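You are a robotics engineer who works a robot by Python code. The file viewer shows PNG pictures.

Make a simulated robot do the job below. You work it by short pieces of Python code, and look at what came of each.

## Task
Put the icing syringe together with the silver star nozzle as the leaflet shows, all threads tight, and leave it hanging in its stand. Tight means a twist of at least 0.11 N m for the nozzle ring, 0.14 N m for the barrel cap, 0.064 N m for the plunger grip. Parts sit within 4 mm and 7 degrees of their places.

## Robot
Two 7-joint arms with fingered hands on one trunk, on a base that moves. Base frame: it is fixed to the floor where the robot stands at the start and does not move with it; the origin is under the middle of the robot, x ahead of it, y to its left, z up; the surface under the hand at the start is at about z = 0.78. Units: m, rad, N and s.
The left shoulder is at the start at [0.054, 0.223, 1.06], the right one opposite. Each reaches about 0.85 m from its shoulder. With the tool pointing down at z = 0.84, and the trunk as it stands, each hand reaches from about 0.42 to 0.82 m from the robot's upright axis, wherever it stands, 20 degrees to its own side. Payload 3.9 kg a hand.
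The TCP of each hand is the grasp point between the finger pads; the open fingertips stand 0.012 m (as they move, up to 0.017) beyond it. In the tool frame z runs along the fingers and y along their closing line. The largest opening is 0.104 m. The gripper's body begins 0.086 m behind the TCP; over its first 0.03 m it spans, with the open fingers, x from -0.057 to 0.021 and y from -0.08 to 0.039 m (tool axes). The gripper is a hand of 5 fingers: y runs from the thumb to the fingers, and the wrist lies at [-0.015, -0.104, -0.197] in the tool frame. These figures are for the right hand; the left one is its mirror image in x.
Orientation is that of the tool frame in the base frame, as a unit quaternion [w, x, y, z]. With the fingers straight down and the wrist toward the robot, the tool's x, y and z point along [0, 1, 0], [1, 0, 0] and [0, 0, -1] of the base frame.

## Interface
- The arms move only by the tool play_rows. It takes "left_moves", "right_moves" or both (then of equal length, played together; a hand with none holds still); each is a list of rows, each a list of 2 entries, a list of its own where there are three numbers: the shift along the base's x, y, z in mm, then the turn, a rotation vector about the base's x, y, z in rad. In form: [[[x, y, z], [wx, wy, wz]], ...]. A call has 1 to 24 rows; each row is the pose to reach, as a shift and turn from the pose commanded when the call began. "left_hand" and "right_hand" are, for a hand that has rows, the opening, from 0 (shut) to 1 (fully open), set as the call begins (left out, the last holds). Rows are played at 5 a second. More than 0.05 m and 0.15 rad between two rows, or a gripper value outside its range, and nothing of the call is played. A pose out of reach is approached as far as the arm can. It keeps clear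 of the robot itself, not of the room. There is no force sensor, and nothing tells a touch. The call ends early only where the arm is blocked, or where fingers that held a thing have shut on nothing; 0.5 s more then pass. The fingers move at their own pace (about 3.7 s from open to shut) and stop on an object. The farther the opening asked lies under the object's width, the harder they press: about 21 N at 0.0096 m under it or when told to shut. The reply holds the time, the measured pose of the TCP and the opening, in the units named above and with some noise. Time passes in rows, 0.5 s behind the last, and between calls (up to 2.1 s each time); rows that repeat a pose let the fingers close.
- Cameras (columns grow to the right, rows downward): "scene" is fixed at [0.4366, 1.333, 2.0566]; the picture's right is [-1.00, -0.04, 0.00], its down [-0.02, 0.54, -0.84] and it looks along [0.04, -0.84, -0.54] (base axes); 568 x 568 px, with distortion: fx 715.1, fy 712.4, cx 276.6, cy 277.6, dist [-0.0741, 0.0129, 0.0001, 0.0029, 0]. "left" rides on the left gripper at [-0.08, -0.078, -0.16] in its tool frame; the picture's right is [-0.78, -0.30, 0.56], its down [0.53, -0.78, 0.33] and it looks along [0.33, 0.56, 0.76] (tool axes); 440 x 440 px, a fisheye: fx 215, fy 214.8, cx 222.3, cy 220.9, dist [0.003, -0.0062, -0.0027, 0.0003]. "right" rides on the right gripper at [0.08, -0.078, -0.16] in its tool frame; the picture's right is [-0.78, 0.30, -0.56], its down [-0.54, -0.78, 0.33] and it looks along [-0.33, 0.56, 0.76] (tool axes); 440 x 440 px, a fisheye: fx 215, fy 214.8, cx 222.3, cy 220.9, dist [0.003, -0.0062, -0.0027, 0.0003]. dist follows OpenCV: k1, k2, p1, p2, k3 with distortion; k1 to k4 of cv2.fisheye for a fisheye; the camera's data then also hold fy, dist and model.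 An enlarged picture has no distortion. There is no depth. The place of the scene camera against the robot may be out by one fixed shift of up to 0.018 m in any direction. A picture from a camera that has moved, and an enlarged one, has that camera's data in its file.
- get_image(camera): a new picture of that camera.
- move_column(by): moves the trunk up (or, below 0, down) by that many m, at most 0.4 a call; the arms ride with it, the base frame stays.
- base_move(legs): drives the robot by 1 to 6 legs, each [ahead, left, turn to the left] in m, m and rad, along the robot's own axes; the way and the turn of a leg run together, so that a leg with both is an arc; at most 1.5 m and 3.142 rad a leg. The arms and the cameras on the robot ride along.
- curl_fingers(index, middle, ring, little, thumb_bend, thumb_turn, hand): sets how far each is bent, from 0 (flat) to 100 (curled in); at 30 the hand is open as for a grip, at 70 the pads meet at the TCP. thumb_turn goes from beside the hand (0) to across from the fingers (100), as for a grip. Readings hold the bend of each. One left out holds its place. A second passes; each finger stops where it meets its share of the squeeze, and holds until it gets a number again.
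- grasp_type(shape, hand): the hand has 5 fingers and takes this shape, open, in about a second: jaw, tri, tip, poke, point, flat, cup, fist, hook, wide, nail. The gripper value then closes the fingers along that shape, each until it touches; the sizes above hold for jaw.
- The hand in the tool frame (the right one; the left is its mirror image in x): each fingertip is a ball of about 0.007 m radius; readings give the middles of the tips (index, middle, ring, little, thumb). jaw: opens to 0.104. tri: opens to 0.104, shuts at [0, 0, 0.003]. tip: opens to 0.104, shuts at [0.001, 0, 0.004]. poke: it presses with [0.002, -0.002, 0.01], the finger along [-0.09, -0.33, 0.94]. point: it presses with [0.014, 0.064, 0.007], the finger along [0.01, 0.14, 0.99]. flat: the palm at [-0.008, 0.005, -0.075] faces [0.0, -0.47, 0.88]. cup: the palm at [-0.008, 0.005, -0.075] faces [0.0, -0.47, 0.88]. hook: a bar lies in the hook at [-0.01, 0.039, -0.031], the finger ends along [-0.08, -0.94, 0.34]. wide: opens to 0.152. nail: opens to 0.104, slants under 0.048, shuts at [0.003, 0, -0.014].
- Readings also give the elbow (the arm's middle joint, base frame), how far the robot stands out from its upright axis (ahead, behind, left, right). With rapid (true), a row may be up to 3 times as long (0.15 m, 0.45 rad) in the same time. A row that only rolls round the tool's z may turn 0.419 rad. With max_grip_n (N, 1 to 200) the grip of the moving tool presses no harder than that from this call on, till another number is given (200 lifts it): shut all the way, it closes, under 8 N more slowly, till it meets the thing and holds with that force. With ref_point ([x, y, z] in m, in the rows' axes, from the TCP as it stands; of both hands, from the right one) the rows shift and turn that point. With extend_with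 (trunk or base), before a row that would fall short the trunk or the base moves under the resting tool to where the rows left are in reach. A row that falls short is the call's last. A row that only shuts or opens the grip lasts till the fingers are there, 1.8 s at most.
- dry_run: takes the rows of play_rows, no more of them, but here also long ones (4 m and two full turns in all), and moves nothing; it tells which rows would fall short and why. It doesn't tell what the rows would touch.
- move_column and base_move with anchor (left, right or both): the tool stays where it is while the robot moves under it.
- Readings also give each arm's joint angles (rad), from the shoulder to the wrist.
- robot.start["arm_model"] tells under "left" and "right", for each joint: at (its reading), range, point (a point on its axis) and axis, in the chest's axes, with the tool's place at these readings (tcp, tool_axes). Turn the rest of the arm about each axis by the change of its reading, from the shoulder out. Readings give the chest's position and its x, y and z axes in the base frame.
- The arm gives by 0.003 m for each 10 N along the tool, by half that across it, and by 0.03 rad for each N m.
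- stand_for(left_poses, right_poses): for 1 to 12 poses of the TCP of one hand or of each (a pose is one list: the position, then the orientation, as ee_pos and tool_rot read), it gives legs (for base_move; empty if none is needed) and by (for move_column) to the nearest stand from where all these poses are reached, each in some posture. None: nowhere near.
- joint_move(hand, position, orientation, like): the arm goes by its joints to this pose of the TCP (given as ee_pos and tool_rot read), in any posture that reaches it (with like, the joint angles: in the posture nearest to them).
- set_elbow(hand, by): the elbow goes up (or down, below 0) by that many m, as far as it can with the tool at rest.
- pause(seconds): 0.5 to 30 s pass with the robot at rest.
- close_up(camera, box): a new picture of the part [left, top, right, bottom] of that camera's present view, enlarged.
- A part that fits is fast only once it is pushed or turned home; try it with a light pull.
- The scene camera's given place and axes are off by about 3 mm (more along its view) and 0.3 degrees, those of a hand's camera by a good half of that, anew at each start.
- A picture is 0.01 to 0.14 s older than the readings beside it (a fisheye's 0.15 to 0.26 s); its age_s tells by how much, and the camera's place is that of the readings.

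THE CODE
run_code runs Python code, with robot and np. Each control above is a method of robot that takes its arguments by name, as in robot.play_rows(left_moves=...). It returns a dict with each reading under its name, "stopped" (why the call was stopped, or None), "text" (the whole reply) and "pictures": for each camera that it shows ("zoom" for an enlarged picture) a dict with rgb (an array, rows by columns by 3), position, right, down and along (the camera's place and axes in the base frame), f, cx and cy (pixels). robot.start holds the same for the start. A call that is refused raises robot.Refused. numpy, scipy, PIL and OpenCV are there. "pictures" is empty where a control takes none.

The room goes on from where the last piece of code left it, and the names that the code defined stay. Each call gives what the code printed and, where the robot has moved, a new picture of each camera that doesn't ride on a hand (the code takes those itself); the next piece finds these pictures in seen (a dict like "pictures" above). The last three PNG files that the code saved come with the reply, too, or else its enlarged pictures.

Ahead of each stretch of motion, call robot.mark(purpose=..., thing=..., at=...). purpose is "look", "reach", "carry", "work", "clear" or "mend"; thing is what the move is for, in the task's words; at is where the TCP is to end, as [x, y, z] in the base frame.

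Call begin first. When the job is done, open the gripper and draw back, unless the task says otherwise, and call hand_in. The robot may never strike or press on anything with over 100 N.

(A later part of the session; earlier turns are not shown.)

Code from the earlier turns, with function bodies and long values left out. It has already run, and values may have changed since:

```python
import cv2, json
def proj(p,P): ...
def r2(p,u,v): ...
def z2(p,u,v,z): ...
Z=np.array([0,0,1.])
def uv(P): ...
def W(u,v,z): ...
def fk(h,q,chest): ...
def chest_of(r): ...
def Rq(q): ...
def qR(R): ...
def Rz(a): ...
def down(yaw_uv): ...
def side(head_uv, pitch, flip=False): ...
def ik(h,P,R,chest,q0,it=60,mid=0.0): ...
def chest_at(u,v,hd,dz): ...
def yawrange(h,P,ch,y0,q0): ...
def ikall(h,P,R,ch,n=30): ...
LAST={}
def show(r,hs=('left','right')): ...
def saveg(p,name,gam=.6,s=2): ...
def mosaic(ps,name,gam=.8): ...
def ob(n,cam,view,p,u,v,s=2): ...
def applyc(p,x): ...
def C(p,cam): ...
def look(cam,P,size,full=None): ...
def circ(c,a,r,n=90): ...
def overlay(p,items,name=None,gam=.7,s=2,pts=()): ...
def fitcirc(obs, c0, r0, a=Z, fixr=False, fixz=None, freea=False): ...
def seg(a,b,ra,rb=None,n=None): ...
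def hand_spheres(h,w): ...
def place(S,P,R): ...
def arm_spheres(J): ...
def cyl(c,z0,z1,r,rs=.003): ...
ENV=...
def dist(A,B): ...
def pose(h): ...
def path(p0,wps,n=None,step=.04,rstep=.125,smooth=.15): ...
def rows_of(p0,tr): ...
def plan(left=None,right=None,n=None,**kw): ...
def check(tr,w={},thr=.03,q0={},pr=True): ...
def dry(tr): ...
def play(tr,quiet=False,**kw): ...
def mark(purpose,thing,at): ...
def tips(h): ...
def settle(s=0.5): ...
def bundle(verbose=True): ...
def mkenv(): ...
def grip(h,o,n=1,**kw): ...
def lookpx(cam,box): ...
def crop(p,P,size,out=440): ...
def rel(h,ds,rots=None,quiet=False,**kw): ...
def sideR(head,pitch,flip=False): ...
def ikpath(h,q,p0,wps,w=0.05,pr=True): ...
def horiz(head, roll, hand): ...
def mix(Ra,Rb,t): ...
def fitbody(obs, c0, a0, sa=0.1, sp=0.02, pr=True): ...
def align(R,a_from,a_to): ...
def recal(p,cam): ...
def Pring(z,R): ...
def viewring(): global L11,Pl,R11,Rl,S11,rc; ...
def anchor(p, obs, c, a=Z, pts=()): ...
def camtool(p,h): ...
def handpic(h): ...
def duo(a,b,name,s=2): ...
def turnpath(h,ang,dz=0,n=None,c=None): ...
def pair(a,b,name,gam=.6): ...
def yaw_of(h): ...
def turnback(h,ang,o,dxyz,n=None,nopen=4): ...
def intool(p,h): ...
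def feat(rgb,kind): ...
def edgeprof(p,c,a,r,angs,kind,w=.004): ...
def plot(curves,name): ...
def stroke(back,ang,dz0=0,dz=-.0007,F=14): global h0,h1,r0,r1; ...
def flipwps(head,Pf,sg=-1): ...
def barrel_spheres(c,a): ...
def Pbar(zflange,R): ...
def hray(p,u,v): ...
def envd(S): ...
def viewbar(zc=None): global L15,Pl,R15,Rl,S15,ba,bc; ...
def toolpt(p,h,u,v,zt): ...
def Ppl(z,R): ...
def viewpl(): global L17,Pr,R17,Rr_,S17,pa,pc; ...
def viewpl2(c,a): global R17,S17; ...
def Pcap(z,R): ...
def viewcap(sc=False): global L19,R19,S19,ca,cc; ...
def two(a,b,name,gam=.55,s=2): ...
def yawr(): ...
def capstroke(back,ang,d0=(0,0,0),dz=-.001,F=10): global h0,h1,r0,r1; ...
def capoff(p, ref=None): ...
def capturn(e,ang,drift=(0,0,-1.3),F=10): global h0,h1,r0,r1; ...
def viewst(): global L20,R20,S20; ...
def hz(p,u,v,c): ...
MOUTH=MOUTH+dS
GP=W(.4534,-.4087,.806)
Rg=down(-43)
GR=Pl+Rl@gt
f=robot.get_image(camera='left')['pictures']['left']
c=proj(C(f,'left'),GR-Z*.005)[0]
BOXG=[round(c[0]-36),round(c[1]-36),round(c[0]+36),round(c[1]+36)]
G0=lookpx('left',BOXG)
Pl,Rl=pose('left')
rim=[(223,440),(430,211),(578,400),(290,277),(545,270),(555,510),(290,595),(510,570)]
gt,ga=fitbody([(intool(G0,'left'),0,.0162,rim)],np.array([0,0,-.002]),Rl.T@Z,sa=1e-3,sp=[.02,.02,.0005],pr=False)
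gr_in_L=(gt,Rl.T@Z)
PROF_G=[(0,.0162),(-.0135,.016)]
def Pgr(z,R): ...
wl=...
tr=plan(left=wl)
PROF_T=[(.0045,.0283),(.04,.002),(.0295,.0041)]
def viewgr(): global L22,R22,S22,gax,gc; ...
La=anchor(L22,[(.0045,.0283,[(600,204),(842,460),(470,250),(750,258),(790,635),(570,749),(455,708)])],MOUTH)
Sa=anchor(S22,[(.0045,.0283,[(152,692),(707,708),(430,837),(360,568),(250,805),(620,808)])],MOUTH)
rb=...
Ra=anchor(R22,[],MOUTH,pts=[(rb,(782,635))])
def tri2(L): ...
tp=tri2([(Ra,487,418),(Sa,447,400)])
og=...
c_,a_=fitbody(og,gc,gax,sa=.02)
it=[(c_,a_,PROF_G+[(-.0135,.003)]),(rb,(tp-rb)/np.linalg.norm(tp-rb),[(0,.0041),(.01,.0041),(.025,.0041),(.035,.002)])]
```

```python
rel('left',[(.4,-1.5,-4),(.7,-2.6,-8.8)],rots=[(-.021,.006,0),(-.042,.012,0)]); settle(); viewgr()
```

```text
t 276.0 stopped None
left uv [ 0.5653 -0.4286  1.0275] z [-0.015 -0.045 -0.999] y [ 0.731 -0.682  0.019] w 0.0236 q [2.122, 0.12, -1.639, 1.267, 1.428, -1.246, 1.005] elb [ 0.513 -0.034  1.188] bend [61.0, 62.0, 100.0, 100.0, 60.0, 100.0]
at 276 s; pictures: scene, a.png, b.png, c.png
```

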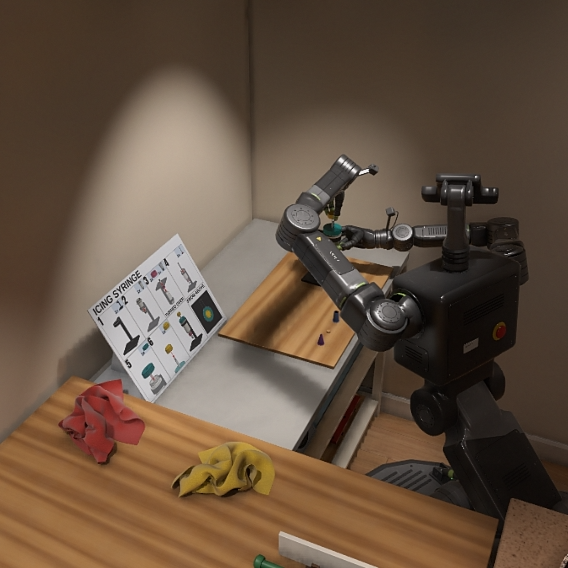

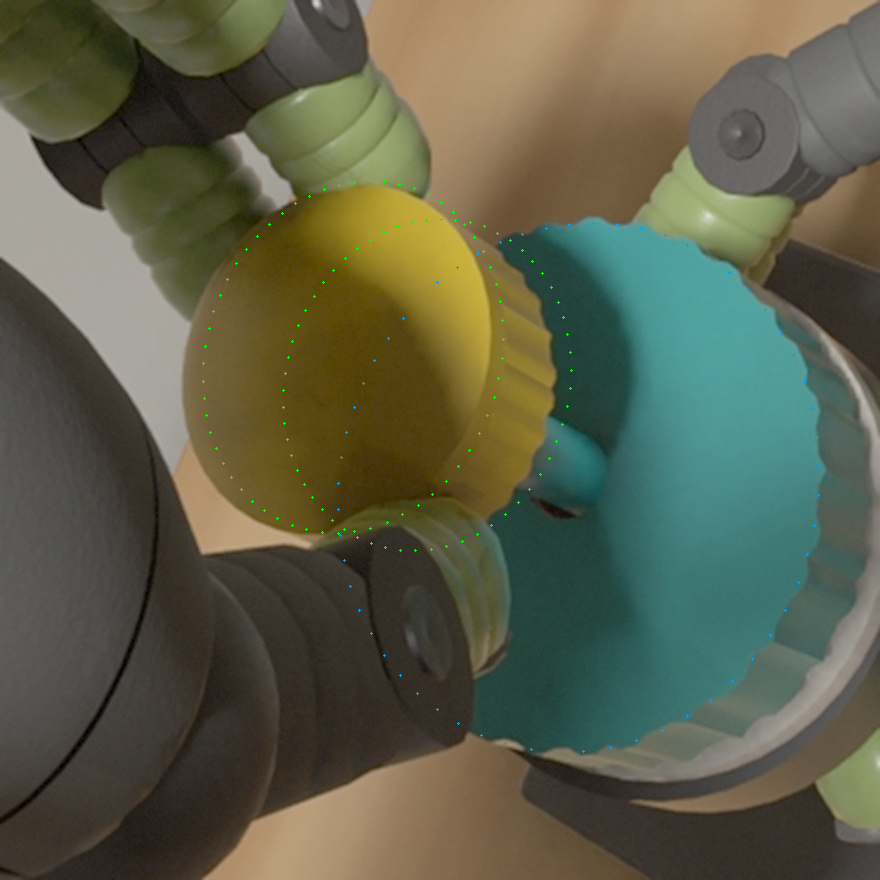

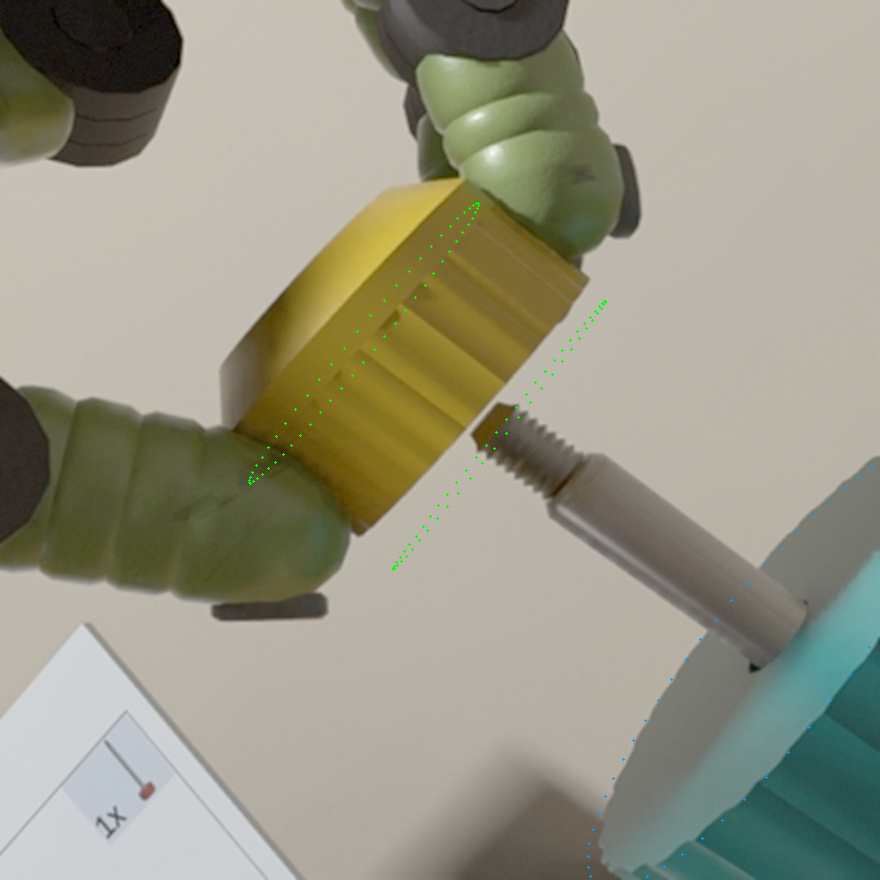

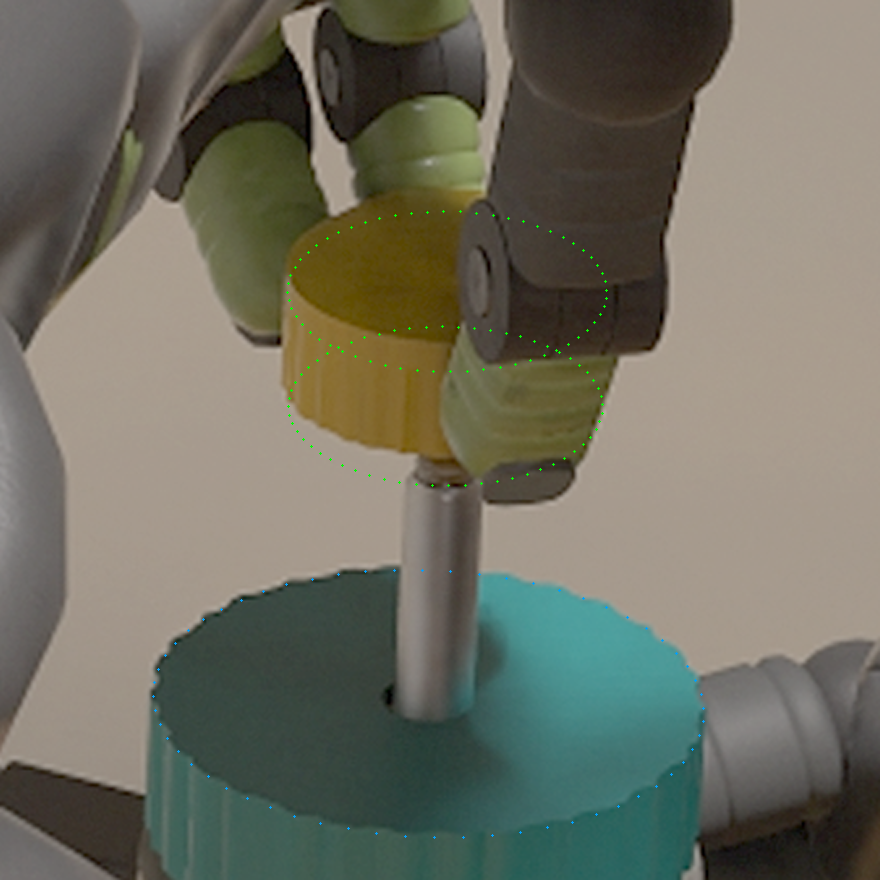

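```python
La=anchor(L22,[(.0045,.0283,[(595,218),(822,455),(505,240),(742,275),(790,608),(585,752),(475,735)])],MOUTH)
Sa=anchor(S22,[(.0045,.0283,[(152,692),(707,708),(430,837),(360,568),(250,805),(620,808)])],MOUTH)
Ra=anchor(R22,[],MOUTH,pts=[(tp,(487,418))])
og=[(La,0,.0162,[(182,385),(365,184),(491,325),(243,238),(452,218),(470,425),(238,507),(310,533)]),(La,-.0135,.0162,[(557,375),(532,470),(535,290)]),
    (Ra,0,.0162,[(462,178),(340,310)]),(Ra,-.0135,.0162,[(589,279),(360,535)]),(Sa,0,.0162,[(286,268),(420,338),(345,324)]),(Sa,-.0135,.0162,[(281,380),(425,456),(335,435)])]
c_,a_=fitbody(og,gc,Z,sa=.02); print('bottom - tip',uv(c_-a_*.0135-tp)*1e3)
```

```text
shift [ 3.7 -0.9] max 5.1
shift [0.6 0.9] max 4.7
shift [ 16.5 -18.5] max 0.4
c [ 0.5651 -0.4288  1.0326] a [-0.006 -0.025  1.   ] rms px 1.8 mean -0.5
bottom - tip [ 0.9453 -0.0379  1.2468]
at 276 s; pictures: none, as the robot has not moved
```

```python
rel('left',[(-.8,0,-.8),(-.8,0,-2.5),(-.8,0,-4.5),(-.8,0,-6.5)]); settle(); viewgr(); print(np.array(LAST['left_fingertips'])[[0,1,4]].tolist())
```

```text
t 277.6 stopped None
left uv [ 0.5656 -0.429   1.0204] z [-0.014 -0.043 -0.999] y [ 0.73  -0.684  0.02 ] w 0.0246 q [2.112, 0.12, -1.644, 1.276, 1.415, -1.237, 1.014] elb [ 0.515 -0.032  1.182] bend [61.0, 62.0, 100.0, 100.0, 60.0, 100.0]
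[[-0.0075, 0.0184, 0.0036], [0.0087, 0.0181, 0.0039], [0.0003, -0.0214, 0.0023]]
at 278 s; pictures: scene, a.png, b.png, c.png
```

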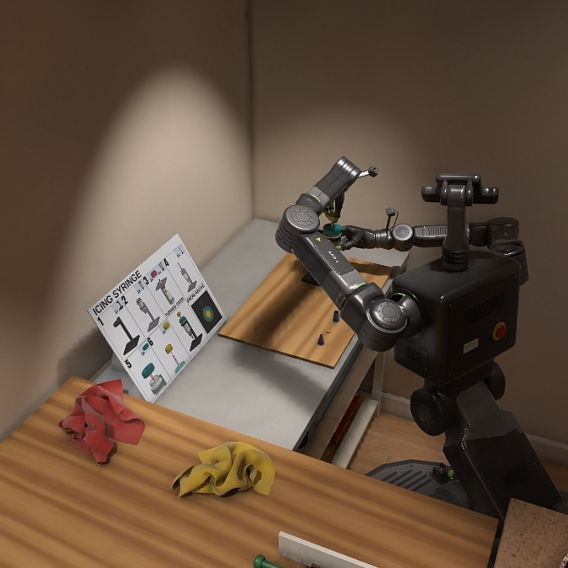

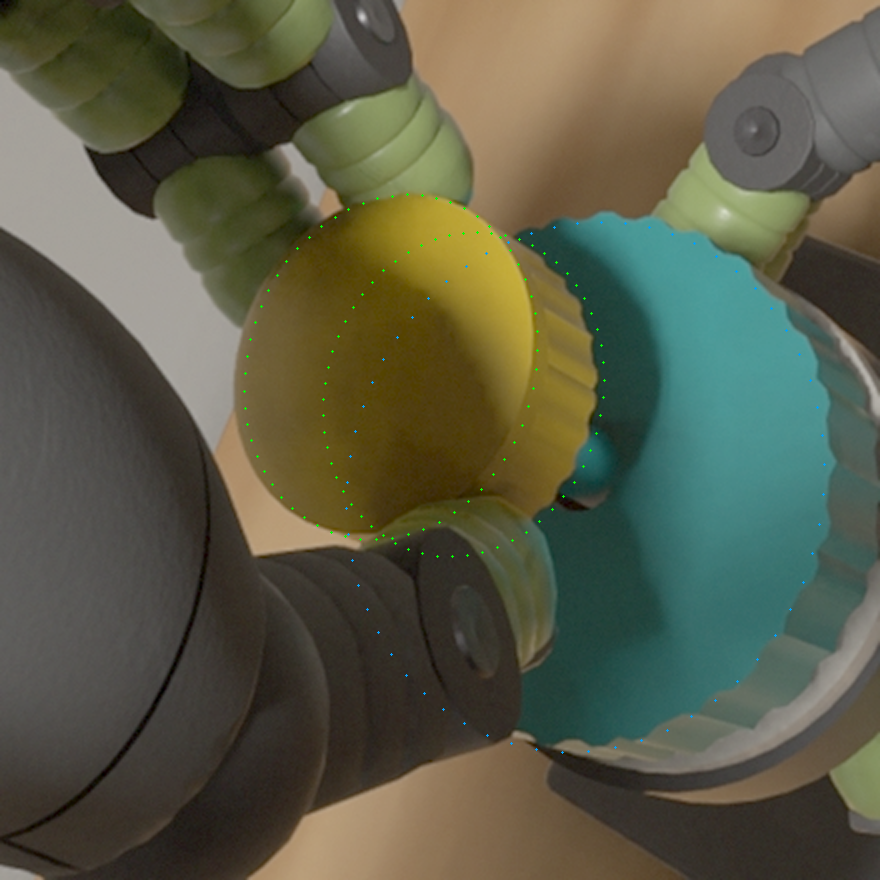

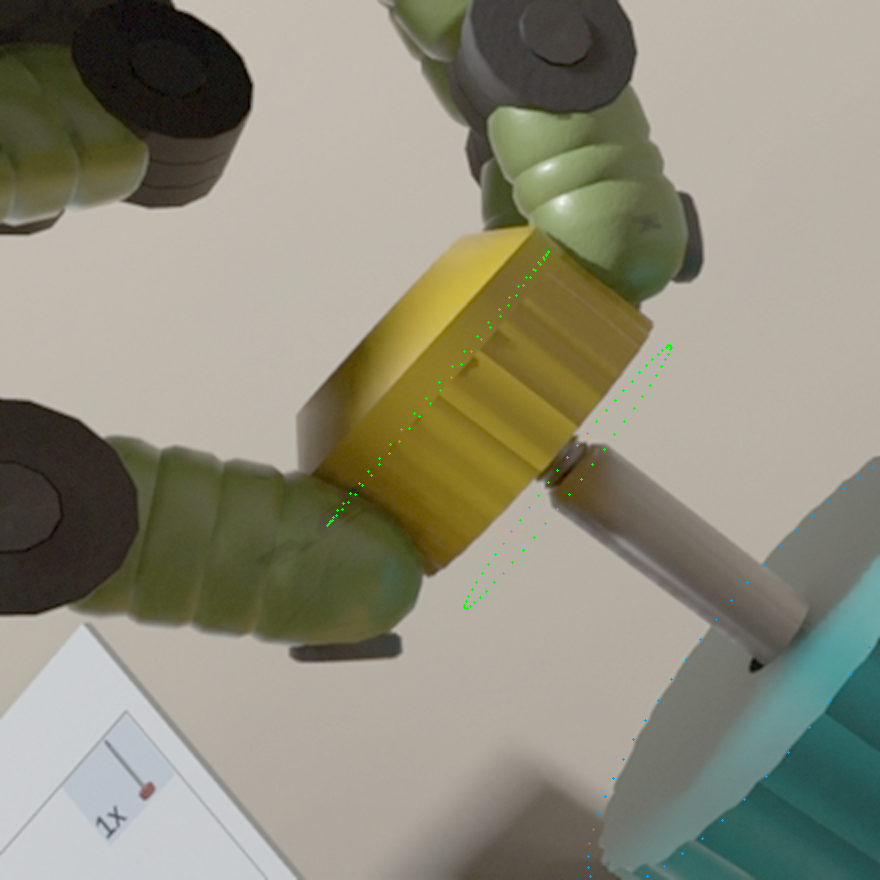

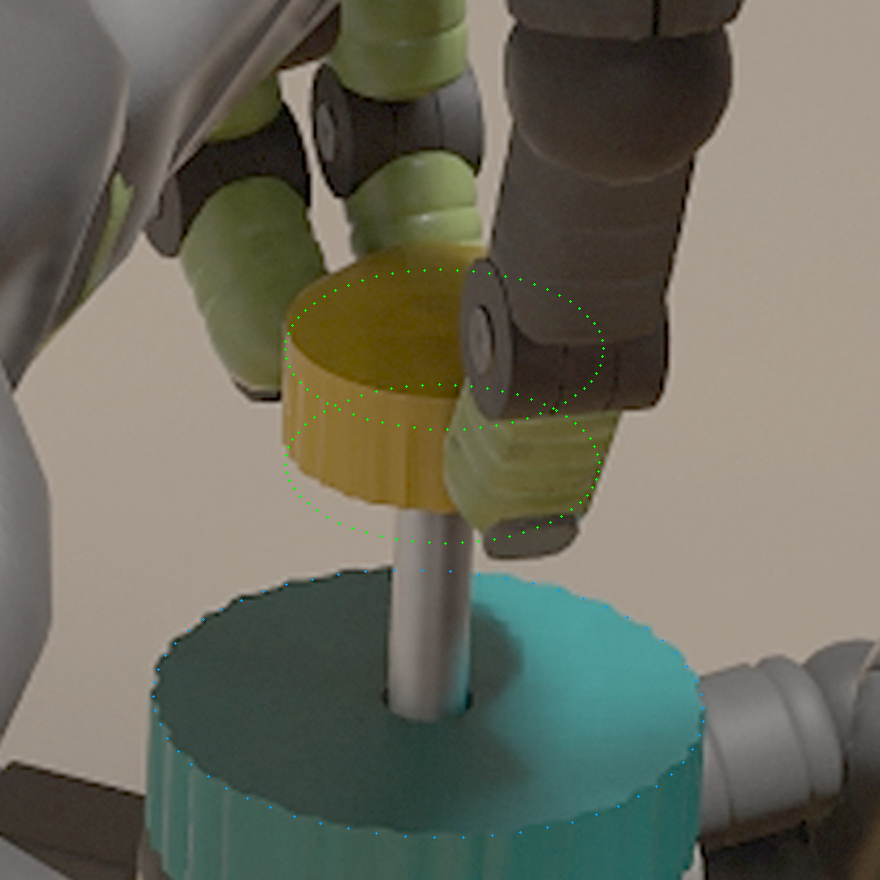

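```python
f=robot.get_image(camera='right')['pictures']['right']; c=proj(C(f,'right'),MOUTH+Z*.03)[0]; BOXT=[round(c[0]-37),round(c[1]-37),round(c[0]+37),round(c[1]+37)]
T0=lookpx('right',BOXT); g0=lookpx('left',BOXG)
mark('work','plunger grip',pose('left')[0]-Z*.003)
rel('left',[(-.2,0,-1.5),(-.3,0,-3),(-.3,0,-4.2)]); settle(); print(np.array(LAST['left_fingertips'])[[0,1,4]].tolist())
T1=lookpx('right',BOXT); g1=lookpx('left',BOXG); two(T0,T1,'a.png'); two(g0,g1,'b.png',s=1.5)
```

```text
t 279.1 stopped None
left uv [ 0.5656 -0.4295  1.0195] z [-0.012 -0.047 -0.999] y [ 0.73  -0.683  0.024] w 0.0255 q [2.107, 0.119, -1.644, 1.278, 1.41, -1.236, 1.019] elb [ 0.517 -0.034  1.182] bend [62.0, 63.0, 100.0, 100.0, 59.0, 100.0]
[[-0.0078, 0.0178, 0.003], [0.0096, 0.0162, 0.0027], [0.0009, -0.0209, 0.0027]]
at 280 s; pictures: scene, a.png, b.png
```

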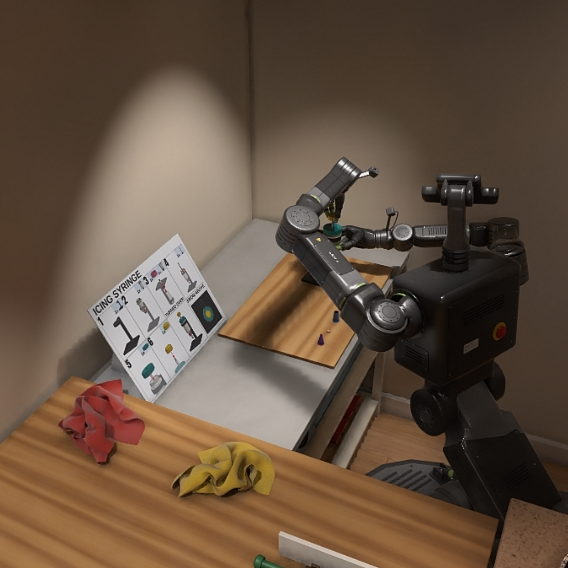

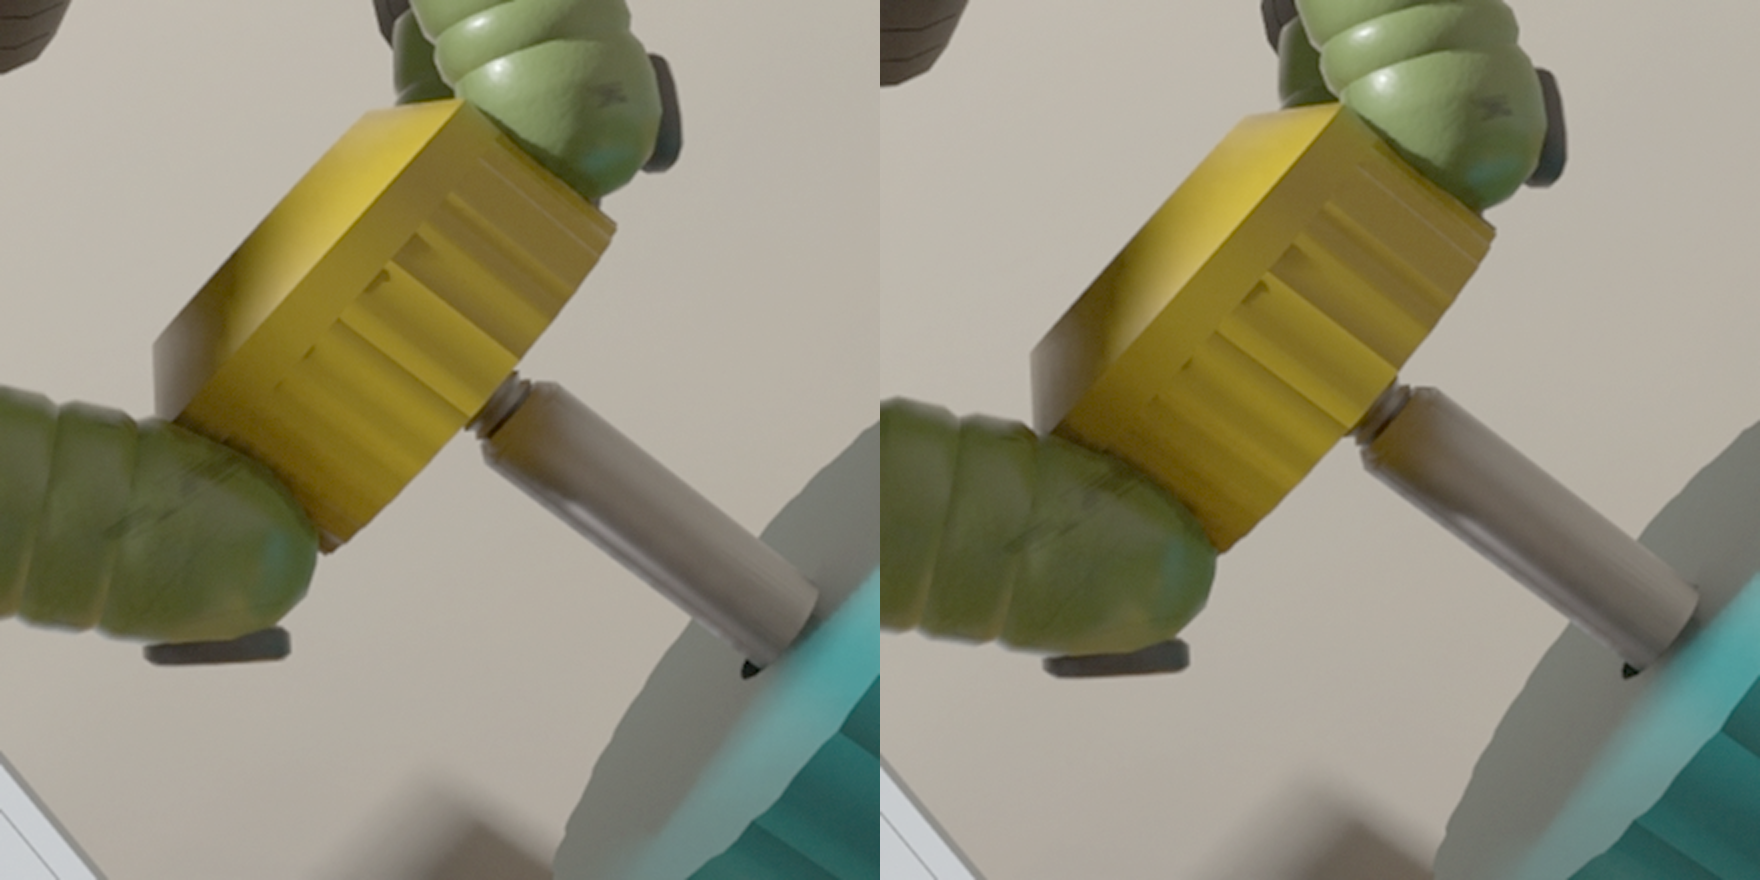

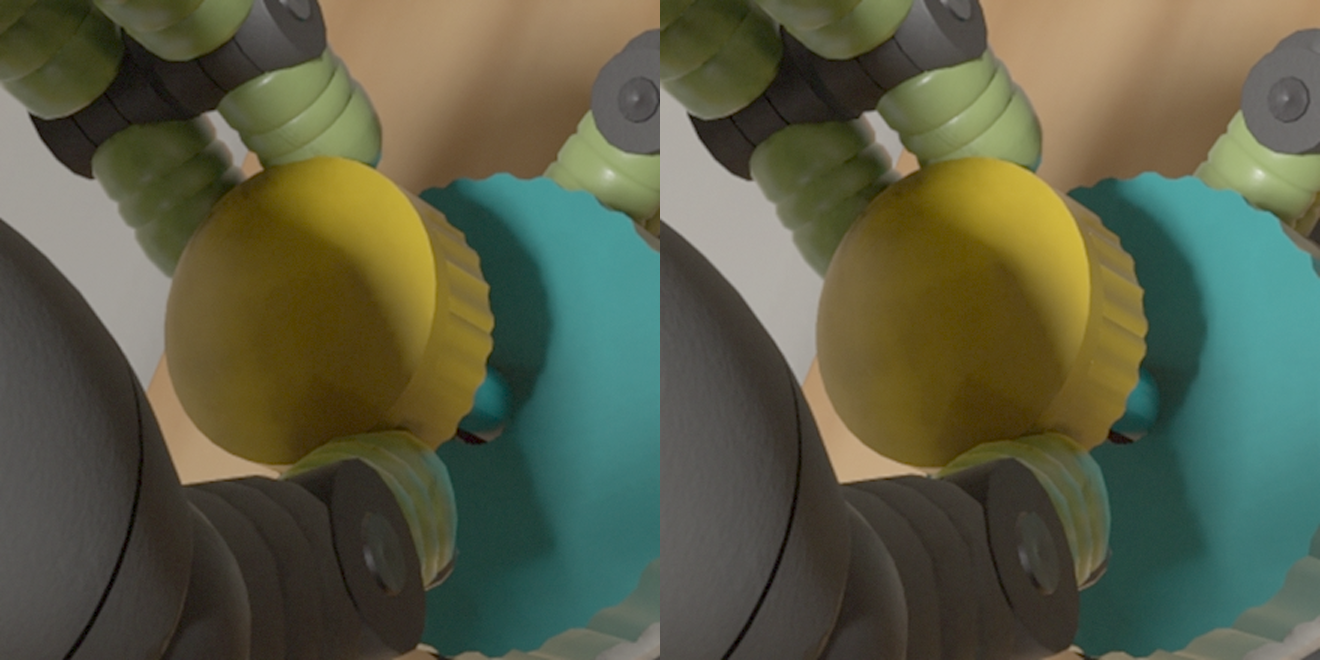

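```python
tr=turnpath('left',-78,dz=.0003,n=10); check(tr); dry(tr)
play(tr); show(LAST,('right',)); print(np.array(LAST['left_fingertips'])[[0,1,4]].tolist(),yawr())
T2=lookpx('right',BOXT); g2=lookpx('left',BOXG); two(T1,T2,'a.png'); two(g1,g2,'b.png',s=1.5); S22=crop(look('scene',MOUTH+Z*.02,.15),MOUTH+Z*.02,.12); overlay(S22,[(MOUTH,Z,PROF_T[:1])],'c.png')
```

```text
rows 10 ikerr 0.0000 {('left', 'rod'): (0.0047, 2)} {'left': [1.89, -0.08, -1.2, 0.51, 1.91, -1.53, -0.9]}
every row is in reach
left fingertips at the last pose, as now bent (base frame): [[0.343, -0.614, 1.015], [0.354, -0.627, 1.015], [0.384, -0.629, 1.082], [0.393, -0.637, 1.087], [0.379, -0.599, 1.014]]
t 282.1 stopped None
left uv [ 0.565  -0.43    1.0207] z [-0.048  0.004 -0.999] y [-0.51  -0.86   0.021] w 0.0245 q [1.918, -0.058, -1.302, 0.545, 2.012, -1.491, -0.892] elb [ 0.499 -0.094  1.127] bend [62.0, 63.0, 100.0, 100.0, 60.0, 100.0]
 err mm [-0.6 -0.6  0.8] mrad [ 2. -0.  8.]
t 282.1 stopped None
right uv [ 0.5643 -0.4307  0.9203] z [ 0.565  0.807 -0.172] y [ 0.819 -0.574 -0.001] w 0.0351 q [1.361, 0.904, -1.454, 1.726, 2.377, -0.009, 0.41] elb [ 0.071 -0.597  0.984] bend [56.0, 56.0, 100.0, 100.0, 55.0, 100.0]
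[[-0.0078, 0.0178, 0.003], [0.0096, 0.0162, 0.0027], [-0.0012, -0.0199, 0.0031]] 54.99
at 282 s; pictures: scene, a.png, b.png, c.png
```

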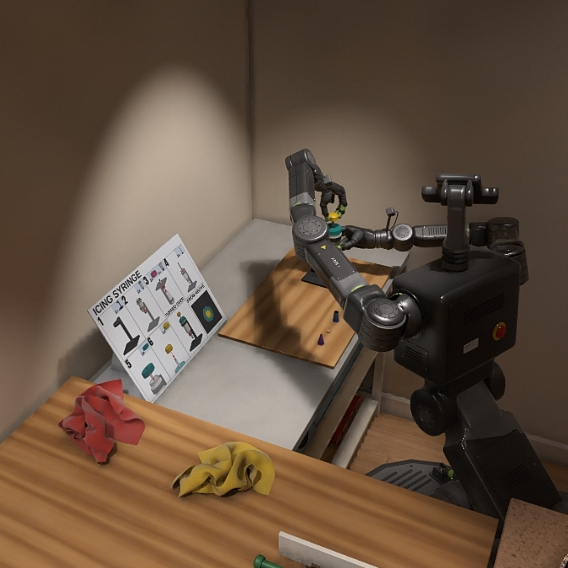

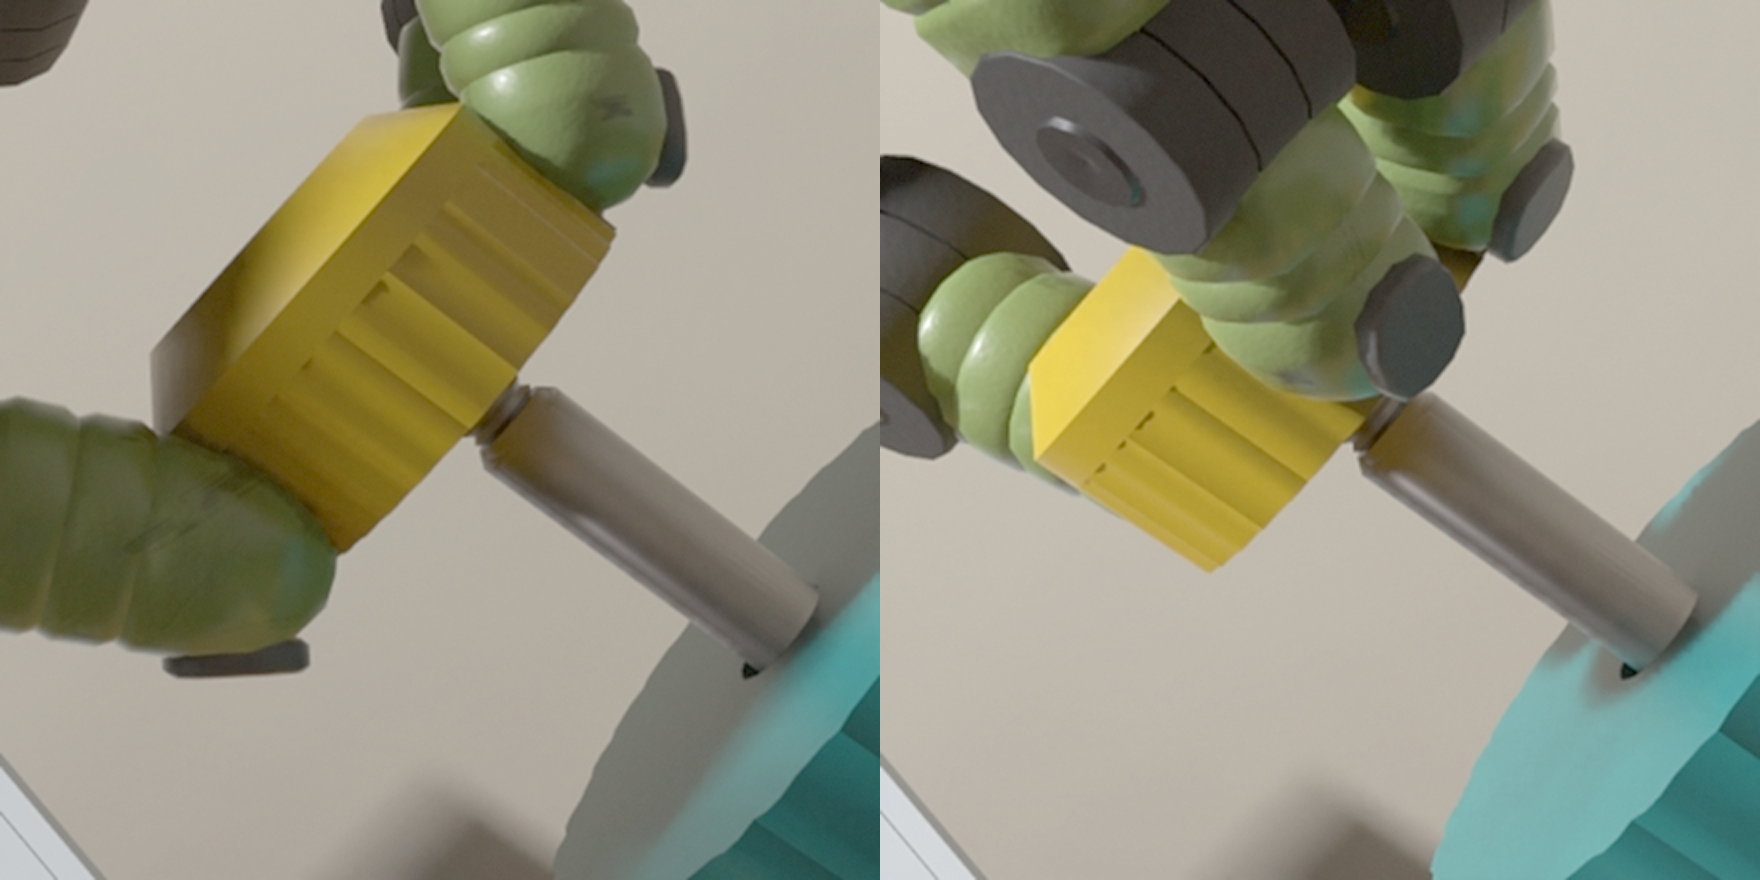

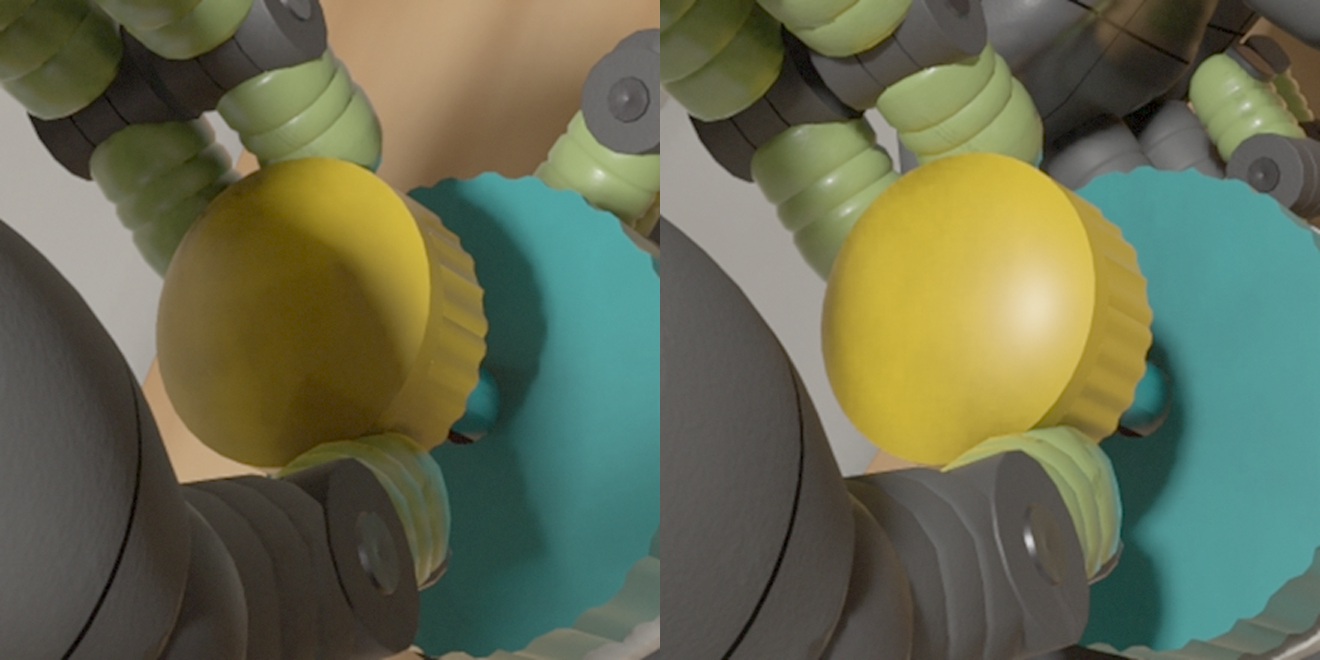

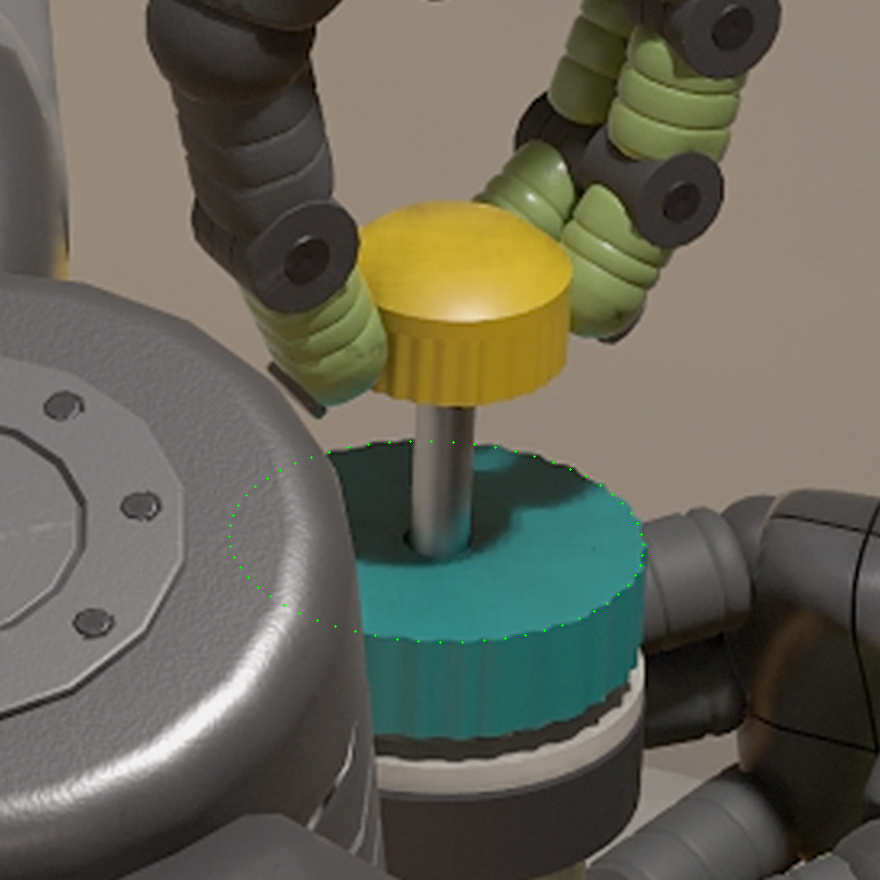

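```python
def gripoff(p,ref=None):
    def edge(p):
        rgb=cv2.GaussianBlur(p['rgb'].astype(np.float32),(0,0),1); hsv=cv2.cvtColor(rgb/255,cv2.COLOR_RGB2HSV)
        m=((hsv[...,0]>36)&(hsv[...,0]<58)&(hsv[...,1]>.58)).astype(np.uint8); m=cv2.morphologyEx(m,cv2.MORPH_OPEN,cv2.getStructuringElement(cv2.MORPH_ELLIPSE,(31,31)))
        n,l,s,_=cv2.connectedComponentsWithStats(m); m=l==l[210,205]; ys,xs=np.nonzero(m); return cv2.convexHull(np.c_[xs,ys].astype(np.int32))[:,0]
    D=np.array([[np.cos(t),np.sin(t)] for t in np.radians(np.arange(150,380,10))])
    s=[(edge(q)@D.T).max(0) for q in (ref or G0,p)]; x,res=np.linalg.lstsq(np.c_[D,np.ones(len(D))],s[1]-s[0],rcond=None)[:2]; d=x[:2]*2
    q=intool(p,'left'); e=z2(q,400+d[0],420+d[1],-.002)-z2(q,400,420,-.002); e=uv(pose('left')[1]@e)*1e3; print('px',(x*2).round(1),'res',np.sqrt(res/len(D)).round(1),'uv mm',e.round(1)); return e
for p in (g0,g1,g2): gripoff(p)
def gback(ang,dxyz,o=0.37):
    P,R=pose('left'); R1=align(R,R[:,2],-Z); P1=P+W(*dxyz)*1e-3; n=int(np.ceil(abs(np.radians(ang))/.27)); s=np.arange(1,n+1)/n; s=s-0.3*np.sin(2*np.pi*s)/(2*np.pi)
    tr=[(P+Z*dxyz[2]*.0007,R),(P+Z*dxyz[2]*.0009,R),(P1,R1)]+[(P1,Rz(np.radians(ang)*t)@R1) for t in s]
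    return play({'left':tr},left_hand=o)
gback(122,(0,.5,3.8)); g0=lookpx('left',BOXG); T0=lookpx('right',BOXT); e=gripoff(g0); two(G0,g0,'a.png',s=1.5); two(T1,T0,'b.png')
```

```text
px [ 25.4 148.5  36.7] res [16.4] uv mm [ 7.7  8.8 -0.3]
px [ 16.  150.9  37.1] res [15.9] uv mm [ 8.3  8.2 -0.4]
px [ 21.6 146.7  38.2] res [15.5] uv mm [ 7.8  8.4 -0.3]
t 285.0 stopped None
left uv [ 0.5649 -0.4292  1.0213] z [ 0.003  0.008 -1.   ] y [1.    0.023 0.003] w 0.0386 q [2.135, -0.182, -1.693, 0.923, 1.358, -1.693, 1.578] elb [ 0.461 -0.115  1.183] bend [56.0, 56.0, 95.0, 96.0, 55.0, 100.0]
 err mm [-0.1  0.2 -3.2] mrad [ 8. -3.  1.]
px [ 21.2 175.4  33.6] res [16.4] uv mm [-13.3   2.9  -0. ]
at 285 s; pictures: scene, a.png, b.png
```

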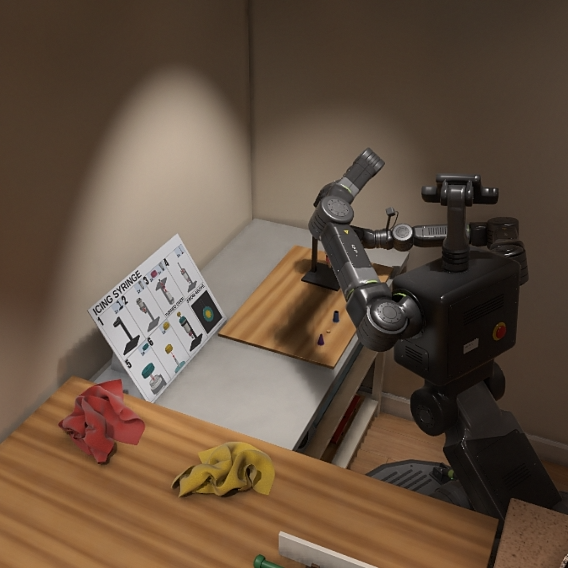

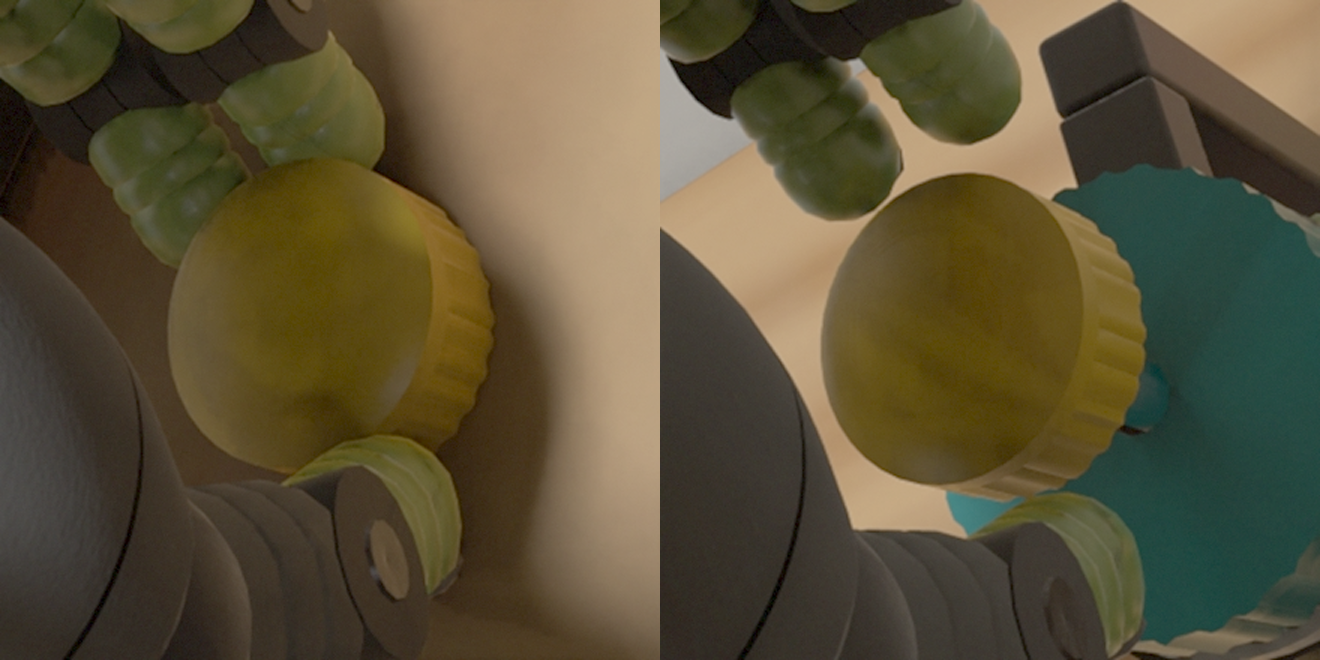

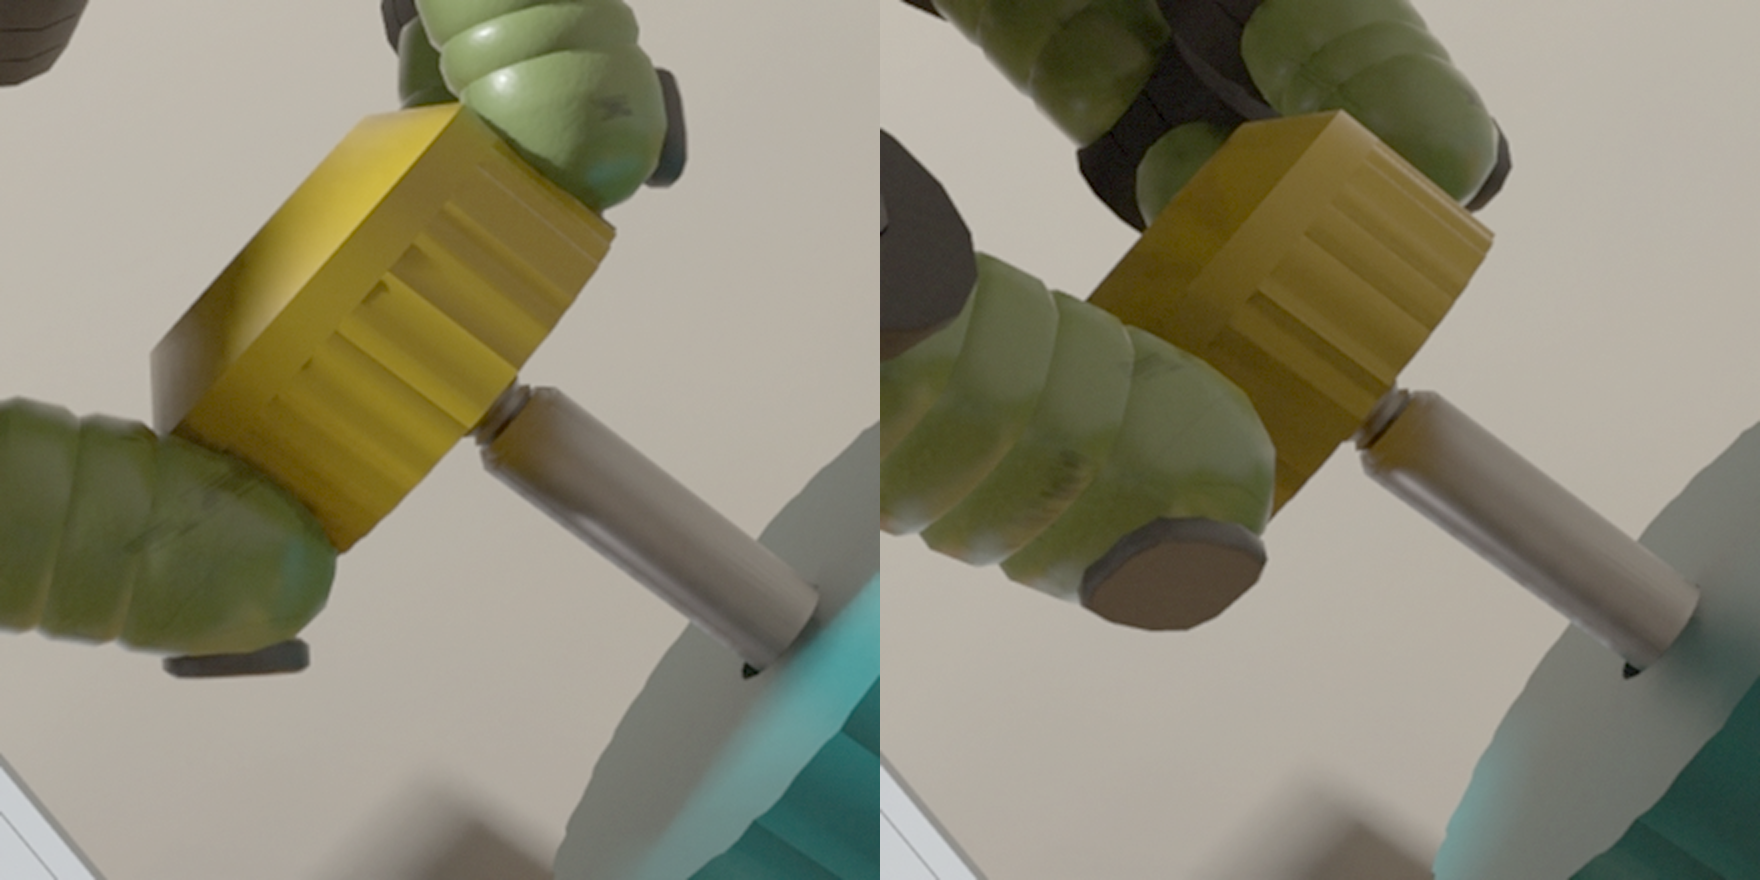

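```python
GREF=g2; _go=gripoff
def gripoff(p): return _go(p,GREF)
e=gripoff(g0)
def gturn(e,ang,pre=-2.2,drift=(0,0,-.3),F=12):
    global g0,g1,T1
    rel('left',[(e[0],e[1],0)]*4,left_hand=0,max_grip_n=F); g0=lookpx('left',BOXG); y0=yawr(); print(np.array(LAST['left_fingertips'])[[0,1,4]].tolist())
    t=turnpath('left',ang,n=int(abs(ang)/10.5))['left']; t=[(P+W(*drift)*1e-3*(i+1)/len(t)+Z*pre*1e-3,R) for i,(P,R) in enumerate(t)]
    if pre: t=[(pose('left')[0]+Z*pre*1e-3,pose('left')[1])]+t
    play({'left':t}); show(LAST,('right',)); g1=lookpx('left',BOXG); T1=lookpx('right',BOXT); print(np.array(LAST['left_fingertips'])[[0,1,4]].tolist(),np.array(LAST['right_fingertips'])[[0,1,4]].tolist(),'right heading',y0,yawr())
    two(g0,g1,'a.png',s=1.5); two(T0,T1,'b.png')
gturn((-1.1,1.0),-122)
```

```text
px [-0.4 28.7 -4.5] res [2.1] uv mm [-2.1  0.8  0. ]
t 286.3 stopped None
left uv [ 0.5638 -0.427   1.0211] z [ 0.003  0.008 -1.   ] y [1.    0.021 0.003] w 0.027 q [2.136, -0.175, -1.693, 0.939, 1.358, -1.695, 1.585] elb [ 0.459 -0.114  1.185] bend [60.0, 61.0, 98.0, 99.0, 59.0, 100.0]
[[-0.0076, 0.0198, 0.0039], [0.0092, 0.0192, 0.0032], [-0.0001, -0.0201, 0.0021]]
t 289.2 stopped None
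left uv [ 0.5636 -0.4284  1.0186] z [-0.007 -0.009 -1.   ] y [-0.515 -0.857  0.012] w 0.026 q [1.88, -0.021, -1.197, 0.66, 1.876, -1.485, -0.843] elb [ 0.507 -0.081  1.115] bend [61.0, 61.0, 100.0, 100.0, 60.0, 100.0]
 err mm [-0.2 -1.4  0. ] mrad [-3. 12. -4.]
t 289.2 stopped None
right uv [ 0.5645 -0.4305  0.9203] z [ 0.564  0.808 -0.172] y [ 0.82  -0.573  0.   ] w 0.0356 q [1.36, 0.904, -1.454, 1.728, 2.375, -0.007, 0.41] elb [ 0.071 -0.595  0.985] bend [56.0, 56.0, 100.0, 100.0, 55.0, 100.0]
[[-0.0076, 0.0198, 0.0039], [0.0091, 0.0186, 0.0028], [-0.0004, -0.0197, 0.0032]] [[0.0086, 0.0264, 0.0041], [-0.0088, 0.0262, 0.0035], [0.0002, -0.0277, 0.0029]] right heading 55.06 55.06
at 289 s; pictures: scene, a.png, b.png
```

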